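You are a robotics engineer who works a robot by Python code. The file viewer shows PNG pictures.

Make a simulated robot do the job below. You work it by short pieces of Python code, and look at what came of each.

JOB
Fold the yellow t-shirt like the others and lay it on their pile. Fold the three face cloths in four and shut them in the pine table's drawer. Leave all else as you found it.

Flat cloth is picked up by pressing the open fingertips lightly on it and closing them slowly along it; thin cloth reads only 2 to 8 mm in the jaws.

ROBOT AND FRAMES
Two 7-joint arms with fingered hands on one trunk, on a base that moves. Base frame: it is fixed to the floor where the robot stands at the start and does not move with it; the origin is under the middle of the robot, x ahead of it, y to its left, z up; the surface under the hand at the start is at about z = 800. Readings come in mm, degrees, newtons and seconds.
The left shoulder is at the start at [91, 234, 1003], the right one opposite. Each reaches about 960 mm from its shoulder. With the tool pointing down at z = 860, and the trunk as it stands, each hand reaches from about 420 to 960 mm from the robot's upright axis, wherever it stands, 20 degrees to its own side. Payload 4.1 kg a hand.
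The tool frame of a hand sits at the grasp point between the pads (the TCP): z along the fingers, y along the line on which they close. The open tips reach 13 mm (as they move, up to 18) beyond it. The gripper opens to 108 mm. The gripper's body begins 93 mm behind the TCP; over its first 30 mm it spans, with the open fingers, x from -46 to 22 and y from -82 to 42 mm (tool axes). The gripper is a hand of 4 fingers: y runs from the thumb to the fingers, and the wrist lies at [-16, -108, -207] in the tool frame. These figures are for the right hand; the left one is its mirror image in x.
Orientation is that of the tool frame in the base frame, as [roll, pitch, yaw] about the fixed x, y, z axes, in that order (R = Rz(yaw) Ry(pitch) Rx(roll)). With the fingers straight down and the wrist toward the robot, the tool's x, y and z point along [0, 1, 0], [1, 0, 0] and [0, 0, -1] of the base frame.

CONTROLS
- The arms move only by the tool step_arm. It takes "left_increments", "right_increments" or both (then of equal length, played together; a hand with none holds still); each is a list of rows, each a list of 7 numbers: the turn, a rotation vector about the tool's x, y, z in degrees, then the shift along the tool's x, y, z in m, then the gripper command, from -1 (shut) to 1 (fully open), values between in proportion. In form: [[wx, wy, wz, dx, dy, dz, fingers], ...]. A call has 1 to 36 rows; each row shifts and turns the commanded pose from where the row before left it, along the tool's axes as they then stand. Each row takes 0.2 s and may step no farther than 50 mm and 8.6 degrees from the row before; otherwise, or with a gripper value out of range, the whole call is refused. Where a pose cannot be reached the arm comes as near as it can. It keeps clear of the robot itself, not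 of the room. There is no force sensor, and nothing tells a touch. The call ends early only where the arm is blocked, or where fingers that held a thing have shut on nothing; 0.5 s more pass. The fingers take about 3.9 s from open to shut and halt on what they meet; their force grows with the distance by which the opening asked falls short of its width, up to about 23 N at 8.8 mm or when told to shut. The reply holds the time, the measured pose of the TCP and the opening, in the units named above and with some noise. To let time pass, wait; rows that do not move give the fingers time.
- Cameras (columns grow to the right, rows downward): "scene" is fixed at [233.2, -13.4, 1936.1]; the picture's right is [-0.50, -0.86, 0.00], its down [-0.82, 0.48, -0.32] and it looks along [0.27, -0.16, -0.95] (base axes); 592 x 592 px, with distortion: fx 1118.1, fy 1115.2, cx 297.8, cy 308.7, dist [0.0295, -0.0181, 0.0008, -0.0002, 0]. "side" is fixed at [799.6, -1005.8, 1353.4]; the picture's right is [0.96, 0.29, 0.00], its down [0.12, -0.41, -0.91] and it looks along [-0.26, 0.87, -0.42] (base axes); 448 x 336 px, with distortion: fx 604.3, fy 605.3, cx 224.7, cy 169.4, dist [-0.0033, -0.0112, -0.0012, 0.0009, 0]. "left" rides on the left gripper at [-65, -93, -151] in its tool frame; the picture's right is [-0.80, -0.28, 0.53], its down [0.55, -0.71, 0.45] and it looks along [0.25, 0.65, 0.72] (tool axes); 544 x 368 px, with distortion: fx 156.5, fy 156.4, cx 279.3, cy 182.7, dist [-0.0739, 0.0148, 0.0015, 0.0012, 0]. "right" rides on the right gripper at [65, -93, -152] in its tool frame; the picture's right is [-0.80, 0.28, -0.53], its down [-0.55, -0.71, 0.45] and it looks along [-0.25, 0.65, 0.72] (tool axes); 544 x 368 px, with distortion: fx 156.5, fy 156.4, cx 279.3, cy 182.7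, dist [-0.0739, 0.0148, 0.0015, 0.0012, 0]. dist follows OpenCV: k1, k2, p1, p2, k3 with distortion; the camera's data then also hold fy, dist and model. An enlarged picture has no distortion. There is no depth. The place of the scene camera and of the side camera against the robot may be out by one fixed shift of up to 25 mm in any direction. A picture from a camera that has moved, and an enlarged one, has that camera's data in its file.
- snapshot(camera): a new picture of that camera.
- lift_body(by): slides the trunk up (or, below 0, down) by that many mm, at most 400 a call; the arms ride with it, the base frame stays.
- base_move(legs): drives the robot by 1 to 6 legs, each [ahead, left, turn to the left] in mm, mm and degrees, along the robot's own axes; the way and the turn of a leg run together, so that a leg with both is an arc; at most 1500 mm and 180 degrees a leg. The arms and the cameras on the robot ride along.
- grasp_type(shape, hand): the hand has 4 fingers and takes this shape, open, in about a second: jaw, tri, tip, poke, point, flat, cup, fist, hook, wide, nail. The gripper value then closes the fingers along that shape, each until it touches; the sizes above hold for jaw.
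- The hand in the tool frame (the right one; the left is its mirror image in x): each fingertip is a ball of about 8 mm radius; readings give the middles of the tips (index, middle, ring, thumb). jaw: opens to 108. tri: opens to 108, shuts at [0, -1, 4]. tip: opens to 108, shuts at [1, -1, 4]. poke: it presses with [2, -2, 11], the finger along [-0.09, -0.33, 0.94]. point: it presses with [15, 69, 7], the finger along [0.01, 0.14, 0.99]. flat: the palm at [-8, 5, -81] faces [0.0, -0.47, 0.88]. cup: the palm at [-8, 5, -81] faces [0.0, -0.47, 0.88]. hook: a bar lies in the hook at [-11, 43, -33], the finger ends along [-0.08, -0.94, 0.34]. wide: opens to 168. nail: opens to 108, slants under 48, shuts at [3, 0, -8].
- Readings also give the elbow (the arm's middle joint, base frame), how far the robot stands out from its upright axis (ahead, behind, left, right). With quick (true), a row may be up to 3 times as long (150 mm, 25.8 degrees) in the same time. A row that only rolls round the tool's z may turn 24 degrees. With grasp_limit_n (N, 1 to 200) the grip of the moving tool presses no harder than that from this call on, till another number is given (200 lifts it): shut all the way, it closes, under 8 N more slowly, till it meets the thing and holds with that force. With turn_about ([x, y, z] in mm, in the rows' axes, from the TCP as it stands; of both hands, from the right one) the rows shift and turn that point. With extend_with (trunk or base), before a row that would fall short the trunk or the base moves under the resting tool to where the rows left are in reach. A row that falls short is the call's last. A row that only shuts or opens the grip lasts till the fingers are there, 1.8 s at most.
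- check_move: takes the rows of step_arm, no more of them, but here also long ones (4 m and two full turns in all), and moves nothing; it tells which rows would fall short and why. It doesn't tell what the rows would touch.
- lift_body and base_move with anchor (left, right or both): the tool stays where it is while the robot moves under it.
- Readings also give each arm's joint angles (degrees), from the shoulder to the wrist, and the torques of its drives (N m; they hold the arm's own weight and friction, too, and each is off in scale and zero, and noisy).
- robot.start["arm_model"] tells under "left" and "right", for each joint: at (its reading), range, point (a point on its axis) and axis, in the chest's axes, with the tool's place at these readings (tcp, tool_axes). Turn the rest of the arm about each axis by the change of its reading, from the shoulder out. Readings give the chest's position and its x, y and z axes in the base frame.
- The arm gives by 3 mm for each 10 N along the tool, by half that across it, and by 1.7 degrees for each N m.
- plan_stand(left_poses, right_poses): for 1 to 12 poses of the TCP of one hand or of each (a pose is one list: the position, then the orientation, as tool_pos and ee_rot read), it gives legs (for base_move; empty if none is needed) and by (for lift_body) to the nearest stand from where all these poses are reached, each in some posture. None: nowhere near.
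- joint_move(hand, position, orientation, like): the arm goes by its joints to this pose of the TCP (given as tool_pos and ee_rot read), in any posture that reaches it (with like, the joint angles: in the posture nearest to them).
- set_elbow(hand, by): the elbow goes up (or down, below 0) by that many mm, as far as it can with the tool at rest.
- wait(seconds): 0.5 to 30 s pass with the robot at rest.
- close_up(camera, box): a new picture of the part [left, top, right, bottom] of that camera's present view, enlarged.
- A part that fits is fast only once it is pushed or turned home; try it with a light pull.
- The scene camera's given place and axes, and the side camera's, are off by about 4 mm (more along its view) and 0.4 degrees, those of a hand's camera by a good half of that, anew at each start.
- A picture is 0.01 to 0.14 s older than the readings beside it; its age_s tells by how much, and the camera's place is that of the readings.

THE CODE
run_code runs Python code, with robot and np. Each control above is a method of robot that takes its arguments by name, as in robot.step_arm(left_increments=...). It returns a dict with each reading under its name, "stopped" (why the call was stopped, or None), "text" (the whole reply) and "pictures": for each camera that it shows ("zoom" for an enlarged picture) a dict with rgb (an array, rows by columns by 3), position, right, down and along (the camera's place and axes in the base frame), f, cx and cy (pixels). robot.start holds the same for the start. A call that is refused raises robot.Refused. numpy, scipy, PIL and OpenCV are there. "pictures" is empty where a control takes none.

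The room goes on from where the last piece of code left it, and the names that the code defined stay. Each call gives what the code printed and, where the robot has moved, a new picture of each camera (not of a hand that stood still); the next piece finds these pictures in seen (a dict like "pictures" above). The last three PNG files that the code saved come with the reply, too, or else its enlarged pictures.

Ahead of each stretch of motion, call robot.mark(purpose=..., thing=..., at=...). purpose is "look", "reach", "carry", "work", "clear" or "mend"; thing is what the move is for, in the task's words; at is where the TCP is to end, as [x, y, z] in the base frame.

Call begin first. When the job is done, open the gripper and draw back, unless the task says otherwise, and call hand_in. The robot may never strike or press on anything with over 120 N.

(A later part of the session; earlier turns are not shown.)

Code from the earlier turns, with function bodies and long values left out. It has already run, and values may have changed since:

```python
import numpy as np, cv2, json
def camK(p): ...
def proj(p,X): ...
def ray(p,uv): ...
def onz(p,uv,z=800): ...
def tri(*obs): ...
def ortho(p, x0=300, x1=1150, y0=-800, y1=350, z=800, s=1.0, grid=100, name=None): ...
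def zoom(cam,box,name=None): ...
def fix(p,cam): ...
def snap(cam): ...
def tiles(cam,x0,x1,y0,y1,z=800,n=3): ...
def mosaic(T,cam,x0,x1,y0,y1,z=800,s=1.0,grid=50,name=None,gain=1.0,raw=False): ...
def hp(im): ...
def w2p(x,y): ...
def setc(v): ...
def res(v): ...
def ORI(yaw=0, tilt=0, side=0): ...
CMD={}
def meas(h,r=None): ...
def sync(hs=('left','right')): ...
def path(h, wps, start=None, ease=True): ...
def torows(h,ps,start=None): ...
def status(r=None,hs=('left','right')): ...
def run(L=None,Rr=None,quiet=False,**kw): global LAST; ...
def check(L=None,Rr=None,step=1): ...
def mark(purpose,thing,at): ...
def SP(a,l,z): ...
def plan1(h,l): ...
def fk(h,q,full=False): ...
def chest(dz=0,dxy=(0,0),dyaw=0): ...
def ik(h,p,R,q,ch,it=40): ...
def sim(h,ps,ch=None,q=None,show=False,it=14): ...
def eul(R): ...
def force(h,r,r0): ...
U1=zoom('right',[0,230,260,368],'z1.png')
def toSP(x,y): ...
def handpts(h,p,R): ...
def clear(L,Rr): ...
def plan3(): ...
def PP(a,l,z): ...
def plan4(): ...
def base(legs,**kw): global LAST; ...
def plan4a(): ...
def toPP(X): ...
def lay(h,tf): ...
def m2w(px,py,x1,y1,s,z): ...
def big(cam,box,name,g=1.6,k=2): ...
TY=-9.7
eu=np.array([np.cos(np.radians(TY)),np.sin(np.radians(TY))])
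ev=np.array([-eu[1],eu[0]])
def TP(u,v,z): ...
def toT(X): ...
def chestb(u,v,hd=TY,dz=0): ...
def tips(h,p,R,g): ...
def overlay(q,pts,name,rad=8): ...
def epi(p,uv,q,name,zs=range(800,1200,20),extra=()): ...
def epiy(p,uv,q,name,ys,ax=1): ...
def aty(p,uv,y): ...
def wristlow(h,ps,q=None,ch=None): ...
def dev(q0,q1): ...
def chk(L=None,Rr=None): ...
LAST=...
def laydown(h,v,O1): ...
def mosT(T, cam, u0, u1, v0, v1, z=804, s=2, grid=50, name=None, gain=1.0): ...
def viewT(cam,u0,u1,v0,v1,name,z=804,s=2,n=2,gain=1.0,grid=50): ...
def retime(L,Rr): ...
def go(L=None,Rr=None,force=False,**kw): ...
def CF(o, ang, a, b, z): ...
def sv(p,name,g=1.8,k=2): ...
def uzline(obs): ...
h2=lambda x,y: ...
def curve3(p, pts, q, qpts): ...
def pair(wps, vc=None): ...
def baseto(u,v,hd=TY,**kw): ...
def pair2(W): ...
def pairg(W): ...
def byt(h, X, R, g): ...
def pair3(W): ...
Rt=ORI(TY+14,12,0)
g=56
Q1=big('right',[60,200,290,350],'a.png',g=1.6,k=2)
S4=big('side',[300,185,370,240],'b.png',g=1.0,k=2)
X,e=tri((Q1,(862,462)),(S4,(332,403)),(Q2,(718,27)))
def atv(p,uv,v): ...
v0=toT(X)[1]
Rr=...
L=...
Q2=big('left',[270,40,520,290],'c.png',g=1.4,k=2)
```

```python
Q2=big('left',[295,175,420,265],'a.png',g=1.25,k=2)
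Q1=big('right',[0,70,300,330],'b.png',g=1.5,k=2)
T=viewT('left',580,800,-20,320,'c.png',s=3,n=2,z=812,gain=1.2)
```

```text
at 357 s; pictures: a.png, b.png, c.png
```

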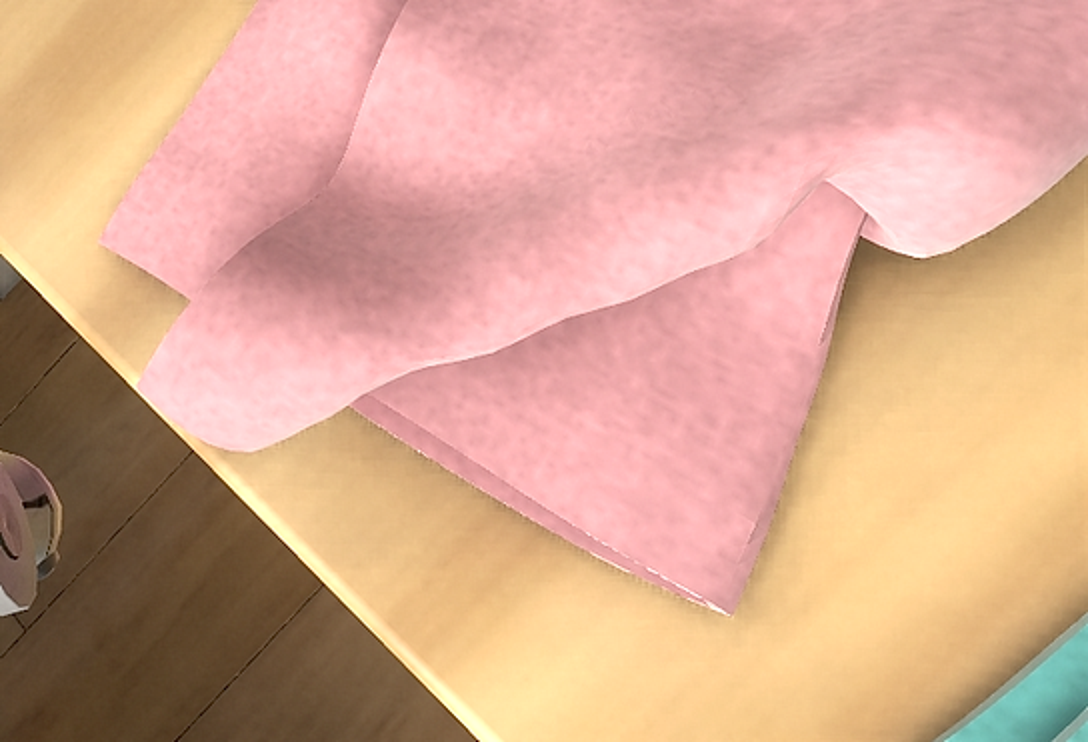

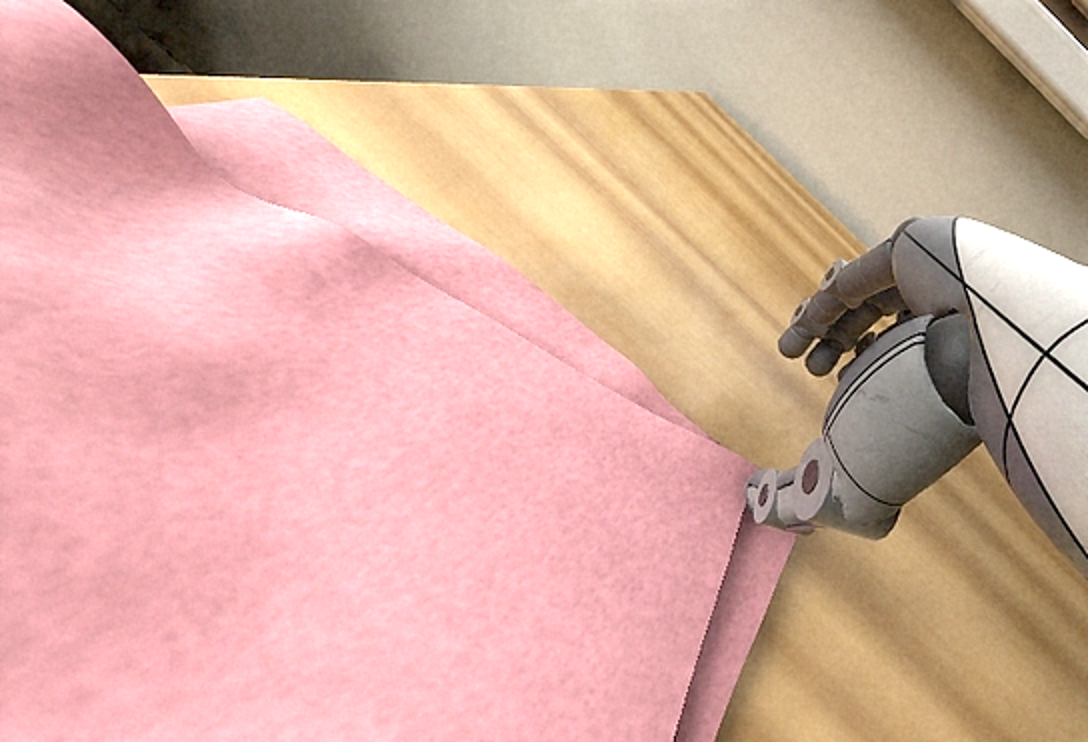

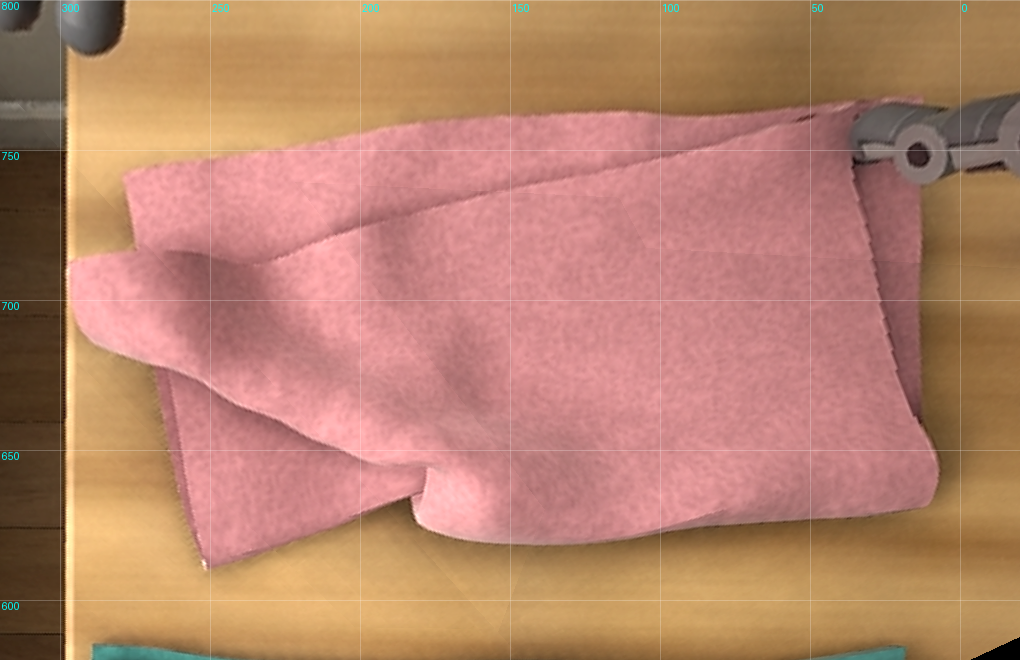

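```python
Rr=path('right',[(2,CMD['right'][0]+[0,0,22],None,56),(5,TP(740,-50,925),ORI(TY+25,0),50)])
mark('clear','pink face cloth',Rr[-1][0])
go(None,Rr)
S3=big('side',[280,140,400,250],'b.png',g=1.0,k=2)
Q1=big('right',[90,80,290,260],'a.png',g=1.4,k=2)
```

```text
clear 168 every row is in reach
right 0.0 [ 55.  29. -83.  96.   7. -65.  70.] [ 63.  50. -81. 117.  34. -60.  87.]
right pos [ 720.4 -172.8  926.1] err [-0.6  1.2  1.1] roterr [ 0.1 -0.1 -0.1] gap 50.5 q [63.9, 49.9, -81.9, 118.3, 33.8, -60.7, 71.1] elb [440.0, -507.0, 1180.0]
t 358.6 stopped None
at 359 s; pictures: scene, right, side, b.png, a.png
```

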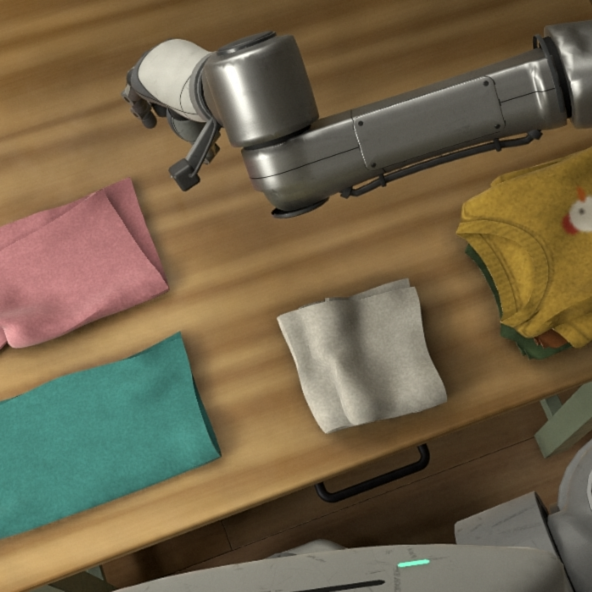

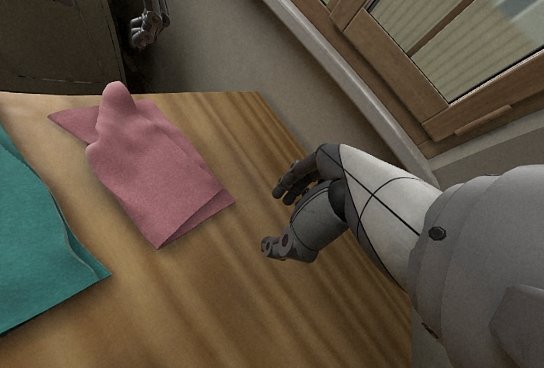

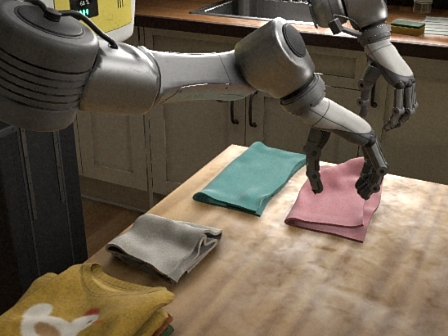

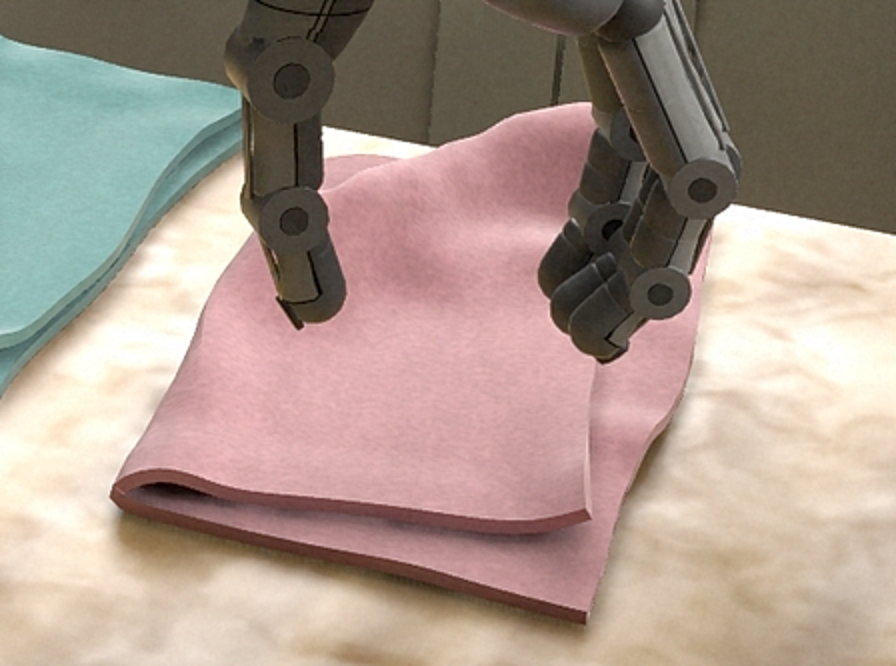

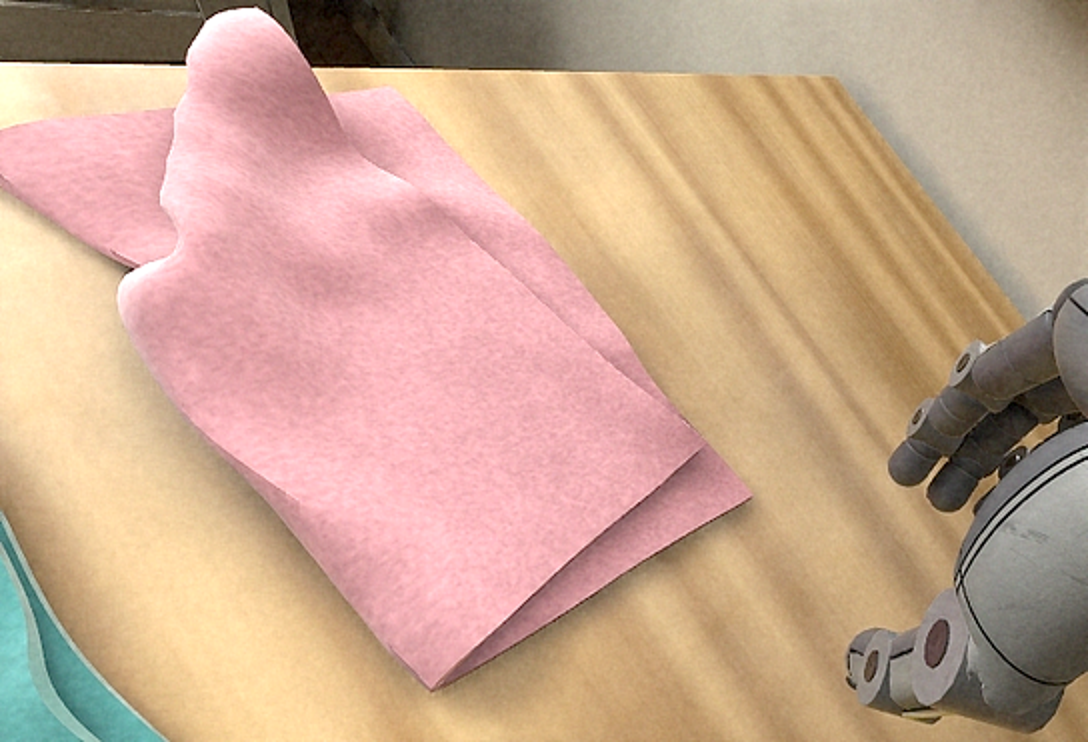

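```python
sil=[(345,135),(320,90),(300,50),(275,18),(255,7),(225,12),(200,32),(186,60),(186,95),(172,130),(162,195),(178,240)]
_=curve3(Q2,[(330,185),(260,235),(200,290),(138,387),(180,428),(245,452),(330,412),(420,368),(560,320),(750,250),(828,181)],Q1,sil)
X,e=tri((S3,(588,510)),(Q1,(707,445)));print('top right corner',toT(X),e)
X,e=tri((S3,(586,612)),(Q1,(752,497)));print('low right corner',toT(X),e)
X,e=tri((Q2,(100,243)),(Q1,(387,87)));print('low left corner',toT(X),e)
for z in (820,830,840,850): print(z,toT(onz(Q2,(138,387),z)[0]),np.round(proj(Q1,onz(Q2,(138,387),z)[0])),np.round(proj(S3,onz(Q2,(138,387),z)[0])))
```

```text
(330, 185) [694.4 241.8 870.7] 0.0
(260, 235) [708.7 254.6 832.5] 0.0
(200, 290) [712.  271.3 826.6] 0.0
(138, 387) [706.7 294.8 830.7] 0.0
(180, 428) [696.  295.1 826.5] 0.0
(245, 452) [685.1 289.9 819.4] 0.0
(330, 412) [677.3 271.9 825.9] 0.0
(420, 368) [670.6 254.  827.6] 0.0
(560, 320) [658.7 230.8 828.9] 0.0
(750, 250) [644.8 198.8 820.8] 0.0
(828, 181) [643.  183.7 830.1] 0.0
top right corner [761.1  38.7 819. ] [0.9, 0.9]
low right corner [770.3   7.2 806. ] [0.5, 0.5]
low left corner [743.6 279.8 804.8] [0.4, 0.4]
820 [709.9 296.  820. ] [[270.  29.]] [[630. 134.]]
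830 [706.9 294.8 830. ] [[256.   9.]] [[624. 107.]]
840 [704.1 293.6 840. ] [[242. -13.]] [[618.  80.]]
850 [701.3 292.4 850. ] [[226. -37.]] [[611.  53.]]
at 359 s; pictures: none, as the robot has not moved
```

```python
Rl=ORI(TY-20,12,0);g=52
L=path('left',[(5,byt('left',TP(662,270,858),Rl,g),Rl,g),(3,byt('left',TP(656,268,822),Rl,g),Rl,g),(8,byt('left',TP(718,247,820),Rl,g),Rl,g),(3,byt('left',TP(712,262,865),Rl,g),Rl,g)])
mark('mend','pink face cloth',L[-1][0])
go(L,None)
Q1=big('right',[40,70,270,260],'a.png',g=1.4,k=2)
T=viewT('left',580,800,-20,320,'c.png',s=3,n=2,z=812,gain=1.2)
```

```text
clear 231 every row is in reach
left 0.0 [ 29.  58. -75. 110.  -1. -52.  58.] [ 54.  72. -69. 124.  48. -42.  76.]
left pos [771.9 120.6 876.2] err [-1.5  0.   1. ] roterr [-0.2  0.1  0.2] gap 51.4 q [37.9, 63.8, -69.5, 117.0, 9.5, -43.9, 71.9] elb [487.0, 500.0, 1128.0]
t 363.5 stopped None
at 364 s; pictures: scene, left, side, a.png, c.png
```

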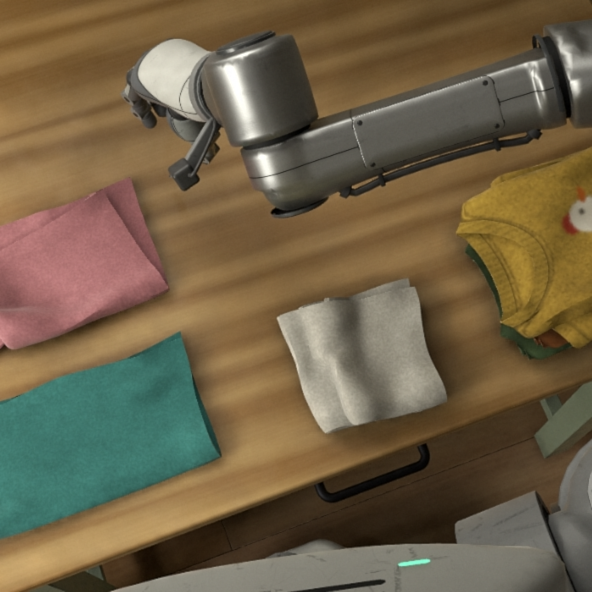

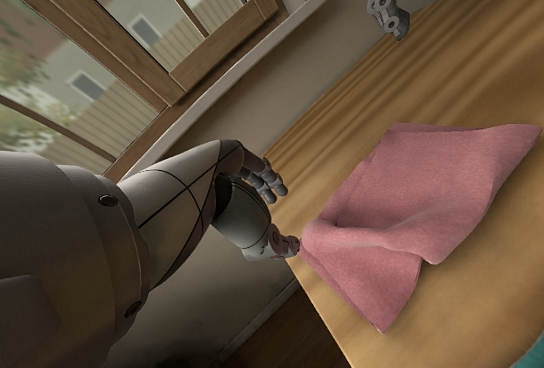

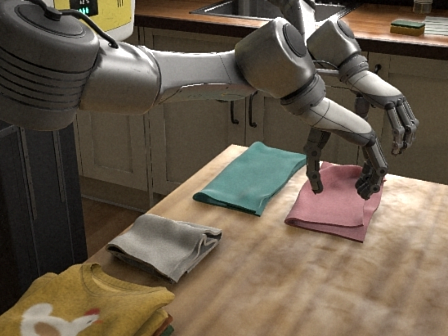

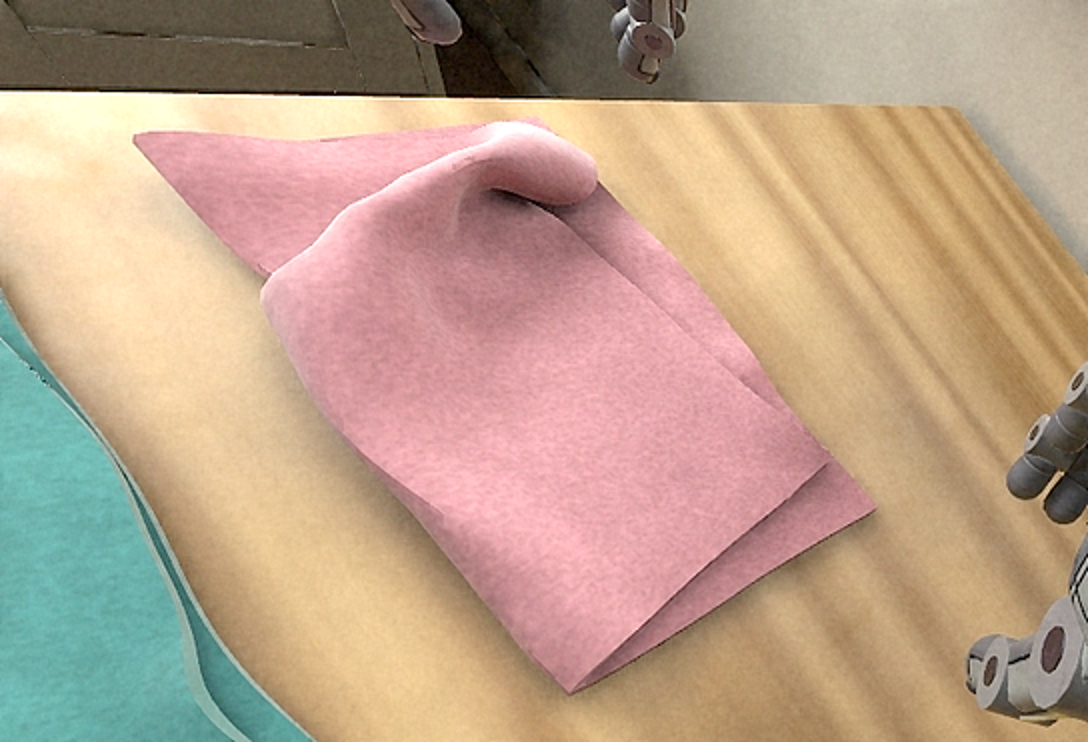

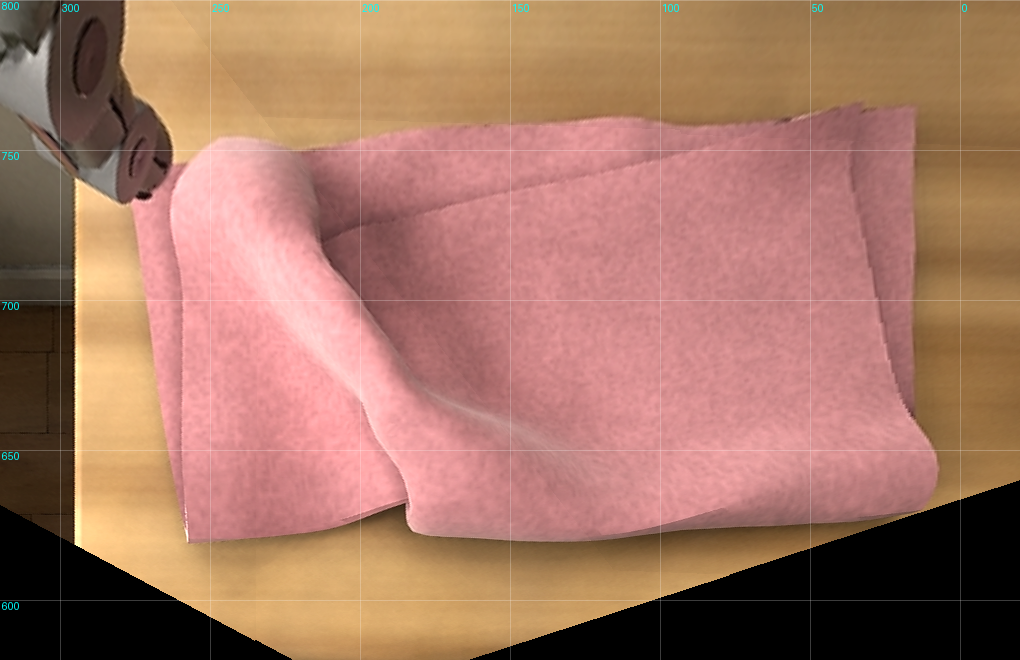

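```python
bu,bv=-55,60
ch=chestb(bu,bv);off=TP(bu-124.8,bv-28.3,0)
sL=[CMD['left'][0]+off,CMD['left'][1],52];sR=[CMD['right'][0]+off,CMD['right'][1],50]
Rh=ORI(TY,68,0)
Rr=path('right',[(6,TP(400,-100,880),ORI(TY+10,35),40),(6,TP(325,-129,745),Rh,36),(3,TP(388,-129,715),Rh,36),(8,TP(150,-129,715),Rh,0)],start=sR)
print(sim('right',Rr,ch=ch,show=3))
L=path('left',[(9,TP(510,315,870),ORI(TY-88,15),80),(3,TP(510,305,812),ORI(TY-90,20),80),(6,TP(480,290,1000),ORI(TY-90,0),0),(6,TP(300,-30,1000),ORI(TY-90,0),0),(6,TP(300,110,810),ORI(TY-90,5),0),(6,TP(300,-30,710),ORI(TY-90,-28),0)],start=sL)
print(sim('left',L,ch=ch,show=3))
L=path('left',[(9,TP(685,315,870),ORI(TY-88,15),80),(3,TP(685,305,812),ORI(TY-90,20),80)],start=sL)
print(sim('left',L,ch=ch,show=3))
```

```text
0 [ 539. -116.  923.] [ 61.  51. -82. 120.  29. -61.  73.] 0.0 0.0 elb [ 261. -451. 1173.] wr [ 432. -160. 1127.]
3 [ 438. -148.  902.] [ 37.  57. -83. 133. -17. -69.  90.] 0.0 0.0 elb [ 145. -493. 1090.] wr [ 265. -181. 1056.]
6 [ 359. -170.  864.] [ 15.  55. -83. 124. -62. -72. 107.] 0.0 0.0 elb [  31. -483. 1025.] wr [ 141. -179.  948.]
9 [ 311. -177.  787.] [  5.  44. -82.  96. -93. -85. 129.] 0.0 0.0 elb [ -16. -427.  963.] wr [  78. -161.  788.]
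12 [ 315. -186.  731.] [  4.  37. -79.  78. -99. -89. 140.] 0.0 0.0 elb [ -16. -387.  933.] wr [  83. -163.  709.]
15 [ 351. -191.  715.] [  6.  34. -77.  71. -98. -86. 144.] 0.0 0.0 elb [   4. -374.  925.] wr [ 119. -168.  692.]
18 [ 243. -172.  715.] [  -3.   36.  -79.   75. -105.  -93.  142.] 0.0 0.0 elb [ -62. -372.  927.] wr [  12. -149.  692.]
21 [ 136. -154.  715.] [ -13.   35.  -80.   74. -113. -100.  142.] 0.0 0.0 elb [-127. -356.  934.] wr [ -96. -131.  692.]
22 [ 126. -152.  715.] [ -14.   35.  -79.   74. -114. -100.  142.] 0.0 0.0 elb [-135. -353.  936.] wr [-106. -129.  692.]
(np.float64(0.0), array([ -14.,   34.,  -83.,   71., -114., -100.,   73.]), array([ 61.,  57., -77., 133.,  29., -61., 144.]), np.float64(19.0))
0 [600. 184. 875.] [ 39.  64. -71. 116.  11. -41.  70.] 0.0 0.0 elb [ 317.  563. 1129.] wr [ 482.  276. 1055.]
3 [583. 200. 874.] [ 49.  72. -84. 112.  24. -13.  50.] 0.0 0.0 elb [ 323.  580. 1195.] wr [ 511.  335. 1051.]
6 [563. 219. 872.] [  78.   68. -126.   99.   24.   28.   40.] 0.0 0.0 elb [ 383.  529. 1287.] wr [ 568.  377. 1045.]
9 [555. 223. 854.] [  75.   64. -125.   88.   14.   42.   42.] 0.0 0.0 elb [ 395.  514. 1261.] wr [ 595.  382. 1021.]
12 [552. 213. 826.] [  69.   62. -120.   84.   10.   43.   43.] 0.0 0.0 elb [ 396.  509. 1229.] wr [596. 372. 992.]
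15 [538. 209. 951.] [  93.   70. -130.  100.   -9.   35.   69.] 0.0 0.0 elb [ 383.  515. 1354.] wr [ 575.  328. 1150.]
18 [ 498.  182. 1000.] [ 101.   71. -130.  109.  -23.   31.   88.] 0.0 0.0 elb [ 372.  514. 1393.] wr [ 533.  286. 1207.]
21 [ 346.   -8. 1000.] [ 113.   43. -132.  127.  -26.   -3.  117.] 0.0 0.0 elb [ 433.  331. 1440.] wr [ 381.   96. 1207.]
24 [292. -70. 989.] [ 116.   30. -130.  128.  -19.  -14.  120.] 0.0 0.0 elb [ 432.  236. 1443.] wr [ 327.   35. 1196.]
27 [308.  22. 879.] [  94.   39. -136.  126.  -33.  -18.  108.] 0.0 0.0 elb [ 465.  339. 1316.] wr [ 344.  135. 1081.]
30 [312.  48. 787.] [  80.   39. -134.  116.  -37.  -16.  102.] 0.0 0.0 elb [ 459.  368. 1225.] wr [348. 157. 991.]
33 [297. -44. 726.] [  96.    2. -145.  104.    3.  -18.  103.] 0.0 0.0 elb [ 428.  106. 1253.] wr [318. -17. 958.]
35 [291. -80. 710.] [ 101.  -11. -145.   98.   25.  -12.   95.] 18.5 1.8 elb [ 376.   30. 1257.] wr [299. -92. 948.]
(np.float64(27.4), array([  39.,  -11., -145.,   80.,  -41.,  -41.,   38.]), array([118.,  73., -71., 129.,  31.,  46., 122.]), np.float64(17.0))
0 [606. 183. 875.] [ 40.  63. -71. 115.  12. -41.  69.] 0.0 0.0 elb [ 320.  560. 1130.] wr [ 488.  275. 1055.]
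3 [654. 188. 874.] [ 61.  66. -94. 100.  37.  -6.  43.] 0.0 0.0 elb [ 372.  537. 1213.] wr [ 582.  323. 1051.]
6 [712. 193. 872.] [  80.   47. -135.   59.   32.   51.   51.] 0.0 0.0 elb [ 449.  412. 1246.] wr [ 718.  351. 1045.]
9 [728. 193. 854.] [  70.   32. -145.   22.   44.   81.   52.] 31.7 6.3 elb [ 446.  348. 1148.] wr [ 766.  352. 1028.]
11 [727. 185. 812.] [  67.   30. -145.   22.   56.   85.   46.] 79.2 16.0 elb [ 439.  345. 1128.] wr [754. 358. 994.]
(np.float64(159.0), array([  40.,   30., -145.,   22.,   12.,  -41.,   40.]), array([ 83.,  66., -71., 115.,  56.,  85.,  69.]), np.float64(26.0))
at 364 s; pictures: none, as the robot has not moved
```

```python
for (bu,bv) in ((-55,60),(-40,130)):
  ch=chestb(bu,bv)
  for P,Rk in ((TP(510,305,812),ORI(TY-90,15)),(TP(685,305,812),ORI(TY-90,15)),(TP(685,305,812),ORI(TY-85,10,10))):
    for q0 in ([40,30,-40,100,90,-60,-30],[50,45,-55,100,80,-40,-10]):
        q,e,a,elb,wr=ik('left',P,Rk,np.array(q0,float),ch,60);print(bu,bv,toT(P),np.round(q),round(e,1),'elb',toT(elb),'wr',toT(wr))
```

```text
-55 60 [510. 305. 812.] [ 27.  49. -31.  92. 103. -69. -70.] 0.0 elb [ 201.3  561.9 1037.8] wr [526.2 463.1 983.9]
-55 60 [510. 305. 812.] [ 34.  55. -44.  92. 113. -60. -73.] 0.0 elb [ 220.4  583.  1084.5] wr [526.2 463.1 983.9]
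-55 60 [685. 305. 812.] [  67.   22.  -20.    6.   90.  -86. -108.] 16.4 elb [ 399.7  354.1 1155.5] wr [683.5 457.8 991.1]
-55 60 [685. 305. 812.] [ 59.  25. -20.  23.  90. -86. -98.] 12.8 elb [ 377.2  387.2 1114.7] wr [689.2 459.4 989. ]
-55 60 [685. 305. 812.] [ 46.  35. -33.  58.  95. -66. -81.] 0.0 elb [ 316.4  467.4 1065.7] wr [652.7 445.2 996.7]
-55 60 [685. 305. 812.] [ 50.  40. -45.  58. 106. -60. -83.] 0.0 elb [ 324.4  481.9 1092.1] wr [652.7 445.2 996.7]
-40 130 [510. 305. 812.] [ 27.  46. -35. 100.  96. -64. -60.] 0.0 elb [ 220.4  615.8 1022.9] wr [526.2 463.1 983.9]
-40 130 [510. 305. 812.] [ 36.  53. -51. 100. 106. -51. -63.] 0.0 elb [ 248.3  641.1 1080. ] wr [526.2 463.1 983.9]
-40 130 [685. 305. 812.] [ 54.  27. -33.  42. 101. -77. -86.] 0.0 elb [ 372.4  472.7 1084.2] wr [701.2 463.1 983.9]
-40 130 [685. 305. 812.] [ 56.  29. -43.  41. 110. -74. -87.] 0.0 elb [ 377.4  479.6 1097.9] wr [701.2 463.1 983.9]
-40 130 [685. 305. 812.] [ 44.  34. -37.  69.  90. -61. -70.] 0.0 elb [ 323.2  529.7 1048.3] wr [652.7 445.2 996.7]
-40 130 [685. 305. 812.] [ 49.  39. -50.  69. 101. -52. -71.] 0.0 elb [ 337.1  549.2 1085.2] wr [652.7 445.2 996.7]
at 364 s; pictures: none, as the robot has not moved
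```

```python
mark('reach','drawer handle',TP(325,-129,742))
baseto(-45,95)
print(toT(CMD['left'][0]),toT(CMD['right'][0]))
Rh=ORI(TY,68,0)
Rr=path('right',[(6,TP(400,-80,880),ORI(TY+10,35),40),(7,TP(322,-129,742),Rh,36)])
print(chk(None,Rr),sim('right',Rr,show=3))
for mid in (ORI(TY-45,-10,10),ORI(TY-45,-5,0),ORI(TY-50,-15,0)):
    L=path('left',[(6,TP(545,325,890),mid,64),(7,TP(512,318,875),ORI(TY-88,6,4),76)])
    print(sim('left',L,show=4))
```

```text
base [127.7   7.  -10.2] -> [-25.8, 102.2, -10.1] None
base T [-42.7  96.4   0. ]
[570.7 314.7 875.8] [569.1  16.5 925.5]
0 [553. -84. 924.] [ 62.  51. -82. 120.  29. -61.  73.] 0.0 0.0 elb [ 274. -419. 1172.] wr [ 445. -127. 1127.]
3 [ 444. -123.  901.] [ 36.  58. -83. 134. -19. -69.  90.] 0.0 0.0 elb [ 147. -465. 1090.] wr [ 270. -155. 1055.]
6 [ 363. -153.  864.] [ 14.  58. -82. 125. -63. -70. 108.] 0.0 0.0 elb [  29. -462. 1038.] wr [ 146. -164.  951.]
9 [ 316. -173.  788.] [  4.  50. -81.  99. -91. -81. 130.] 0.0 0.0 elb [ -17. -419.  985.] wr [  83. -160.  803.]
12 [ 296. -181.  742.] [   1.   42.  -79.   81. -101.  -90.  142.] 0.0 0.0 elb [ -29. -378.  950.] wr [  64. -158.  719.]
every row is in reach (np.float64(0.0), array([   1.,   42.,  -83.,   81., -101.,  -90.,   73.]), array([ 62.,  59., -79., 134.,  29., -61., 142.]), np.float64(19.0))
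0 [614. 215. 877.] [ 39.  64. -71. 117.  12. -44.  70.] 0.0 0.0 elb [ 338.  593. 1133.] wr [ 497.  302. 1059.]
4 [597. 227. 889.] [ 59.  67. -86. 120.  39. -45.  43.] 0.0 0.0 elb [ 385.  575. 1217.] wr [ 528.  285. 1105.]
8 [574. 228. 884.] [ 68.  71. -96. 118.  67. -25.   2.] 0.0 0.0 elb [ 386.  578. 1261.] wr [ 550.  325. 1096.]
12 [558. 227. 875.] [ 65.  70. -87. 110. 118. -31. -60.] 0.0 0.0 elb [ 387.  577. 1251.] wr [ 577.  355. 1070.]
(np.float64(0.0), array([  39.,   64., -101.,  110.,   12.,  -47.,  -60.]), array([ 73.,  71., -71., 120., 118., -20.,  70.]), np.float64(24.0))
0 [614. 215. 877.] [ 39.  64. -71. 117.  12. -43.  70.] 0.0 0.0 elb [ 337.  594. 1132.] wr [ 497.  304. 1059.]
4 [597. 227. 889.] [ 59.  70. -87. 118.  44. -35.  43.] 0.0 0.0 elb [ 375.  586. 1225.] wr [ 541.  315. 1099.]
8 [574. 228. 884.] [  73.   71. -101.  116.   81.  -19.   -7.] 0.0 0.0 elb [ 391.  572. 1278.] wr [ 561.  340. 1089.]
12 [558. 227. 875.] [ 65.  70. -86. 110. 117. -31. -60.] 0.0 0.0 elb [ 386.  577. 1249.] wr [ 577.  355. 1070.]
(np.float64(0.0), array([  39.,   64., -101.,  110.,   12.,  -43.,  -60.]), array([ 74.,  71., -71., 118., 117., -19.,  70.]), np.float64(24.0))
0 [614. 215. 877.] [ 40.  64. -71. 117.  13. -43.  70.] 0.0 0.0 elb [ 339.  593. 1135.] wr [ 499.  303. 1060.]
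4 [597. 227. 889.] [ 67.  67. -92. 116.  59. -40.  32.] 0.0 0.0 elb [ 401.  560. 1248.] wr [ 565.  292. 1112.]
8 [574. 228. 884.] [ 70.  69. -94. 115.  86. -29. -14.] 0.0 0.0 elb [ 395.  568. 1264.] wr [ 572.  325. 1097.]
12 [558. 227. 875.] [ 61.  70. -82. 110. 114. -33. -58.] 0.0 0.0 elb [ 380.  582. 1237.] wr [ 577.  355. 1070.]
(np.float64(0.0), array([ 40.,  64., -94., 110.,  13., -43., -58.]), array([ 72.,  70., -71., 117., 114., -28.,  70.]), np.float64(17.0))
at 366 s; pictures: scene, right, left, side
```

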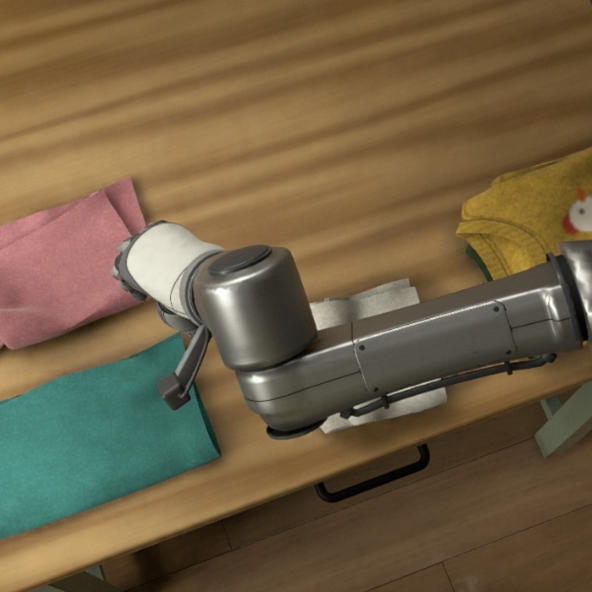

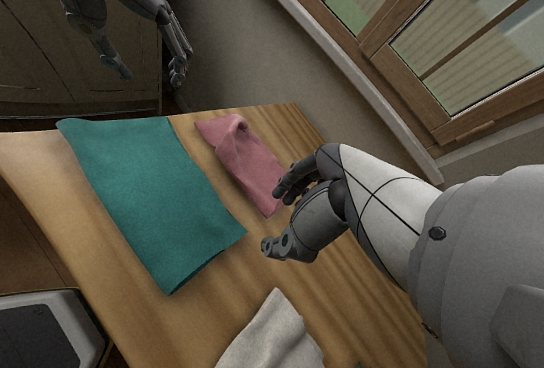

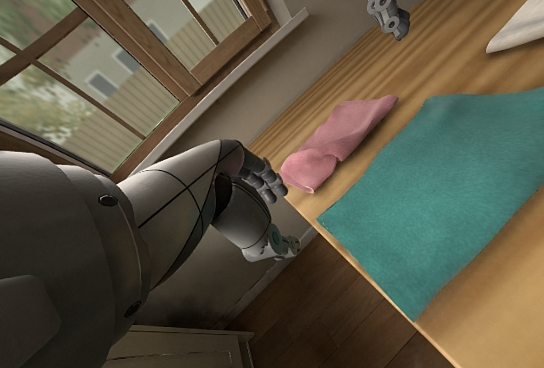

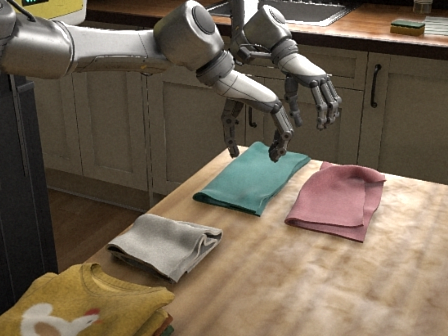

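```python
Rr=path('right',[(7,TP(400,-80,880),ORI(TY+10,35),40),(8,TP(322,-129,742),Rh,36)])
go(None,Rr)
H1=big('right',[130,90,400,300],'a.png',g=1.7,k=2)
H2=big('scene',[280,400,480,592],'b.png',g=1.5,k=2)
```

```text
clear 233 every row is in reach
right 0.0 [  4.  42. -85.  81. -97. -94.  73.] [ 62.  59. -82. 134.  31. -61. 141.]
right pos [ 295.1 -180.8  741.7] err [-0.6  0.6 -0.3] roterr [0.1 0.1 0.1] gap 37.7 q [4.2, 42.2, -84.9, 81.4, -97.2, -94.0, 141.0] elb [-12.0, -383.0, 952.0]
t 369.6 stopped None
at 370 s; pictures: scene, right, side, a.png, b.png
```

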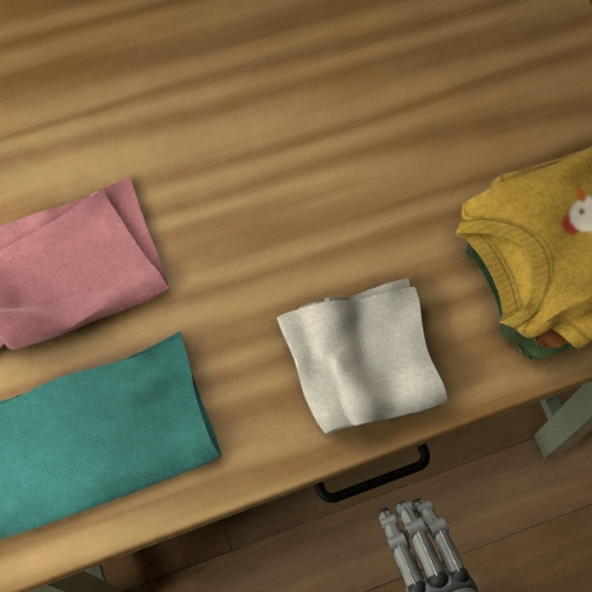

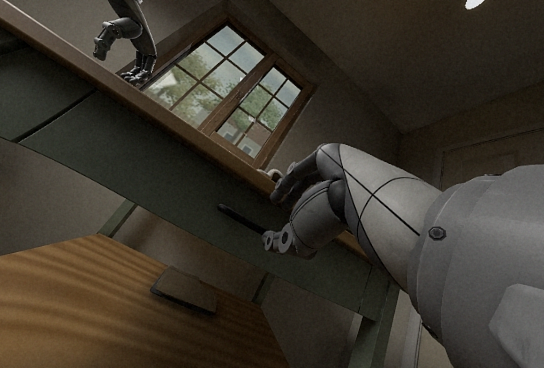

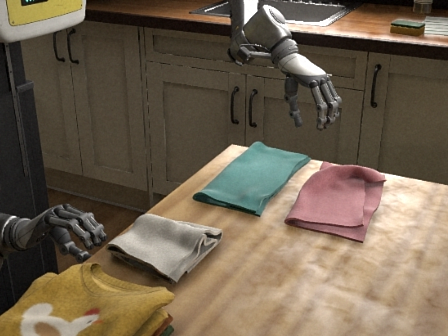

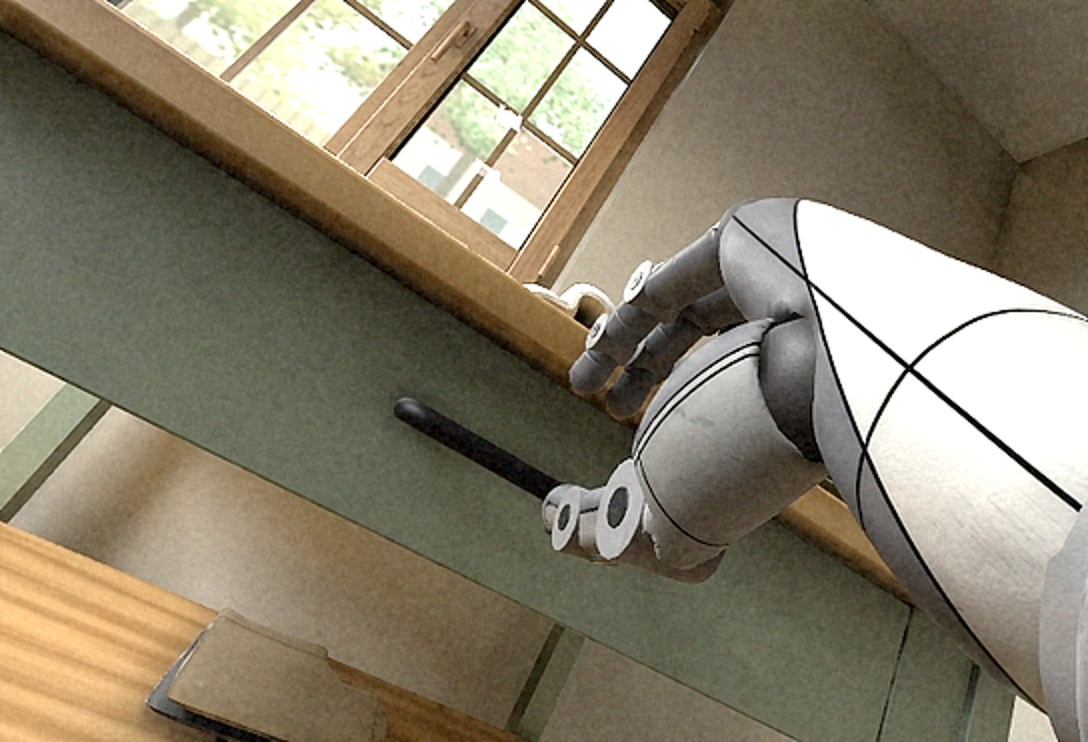

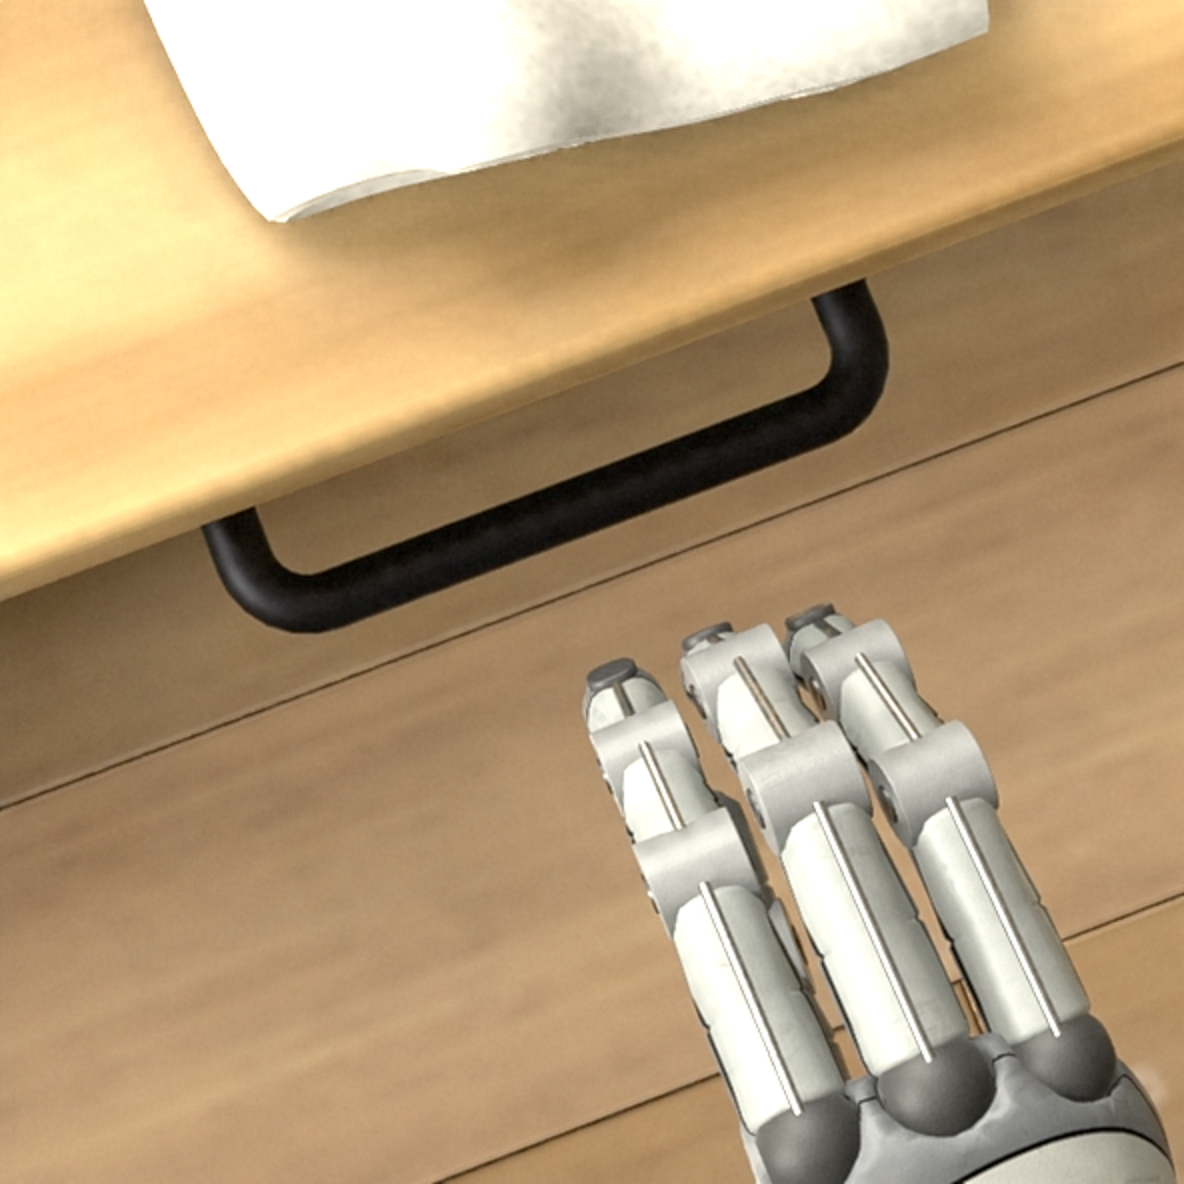

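```python
print('bar',uzline([(H1,(470,446)),(H2,(550,515))]))
def atu(p,uv,u):
    c,D=ray(p,uv);D=D[0];return toT(c+D*(u-c[:2]@eu)/(D[:2]@eu))
print('front bottom',uzline([(H1,(300,500)),(fix(U1,'right'),h2(500,485))]))
uF=uzline([(H1,(300,500)),(fix(U1,'right'),h2(500,485))])[0][0]
pr=fix(snap('right'),'right')
print('seams',atu(pr,(95,92),uF),atu(pr,(18,141),uF),atu(H1,(912,608),uF),atu(H1,(885,740),uF))
print('bar ends',toT(onz(H2,(228,530),720)[0]),toT(onz(H2,(850,310),720)[0]))
print('top underside front',uzline([(H1,(300,185)),(fix(U1,'right'),h2(500,425))]))
```

```text
bar (array([376.8, 718.4]), [0.0, 0.0], [array([1.  , 0.02]), array([ 0.13, -0.99])])
front bottom (array([412.2, 663.9]), [0.0, 0.0], [array([ 0.98, -0.18]), array([ 0.26, -0.97])])
seams [412.2 169.1 765.8] [412.2 170.1 667.3] [ 412.2 -432.7  771.1] [ 412.2 -438.6  688.5]
bar ends [394.7 -71.4 720. ] [ 392.2 -192.7  720. ]
top underside front (array([387.2, 777.8]), [0.0, 0.0], [array([0.97, 0.26]), array([ 0.29, -0.96])])
at 370 s; pictures: none, as the robot has not moved
```

```python
Ph=TP(387,-124,715.2)
Rr=path('right',[(4,TP(372,-124,721.3),Rh,28),(3,Ph,Rh,20),(5,None,None,0),(2,None,None,0)])
mark('reach','drawer handle',Ph)
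go(None,Rr)
print(LAST['right_fingertips'])
H1=big('right',[220,150,340,260],'a.png',g=1.9,k=2)
H2=big('scene',[310,420,450,560],'b.png',g=1.3,k=2)
```

```text
clear 451 every row is in reach
right 0.0 [  5.  37. -85.  71. -97. -93. 142.] [  9.  42. -83.  80. -94. -90. 146.]
right pos [ 361.4 -187.5  713.5] err [ 0.8 -0.1 -1.7] roterr [0.  0.2 0.2] gap 0.1 q [8.8, 37.6, -82.4, 71.6, -94.5, -89.4, 146.2] elb [26.0, -363.0, 939.0]
t 374.4 stopped None
[[9.8, 4.1, 2.8], [-10.0, 2.0, 1.5], [-27.1, 4.0, 0.6], [1.6, -4.6, 0.4]]
at 374 s; pictures: scene, right, side, a.png, b.png
```

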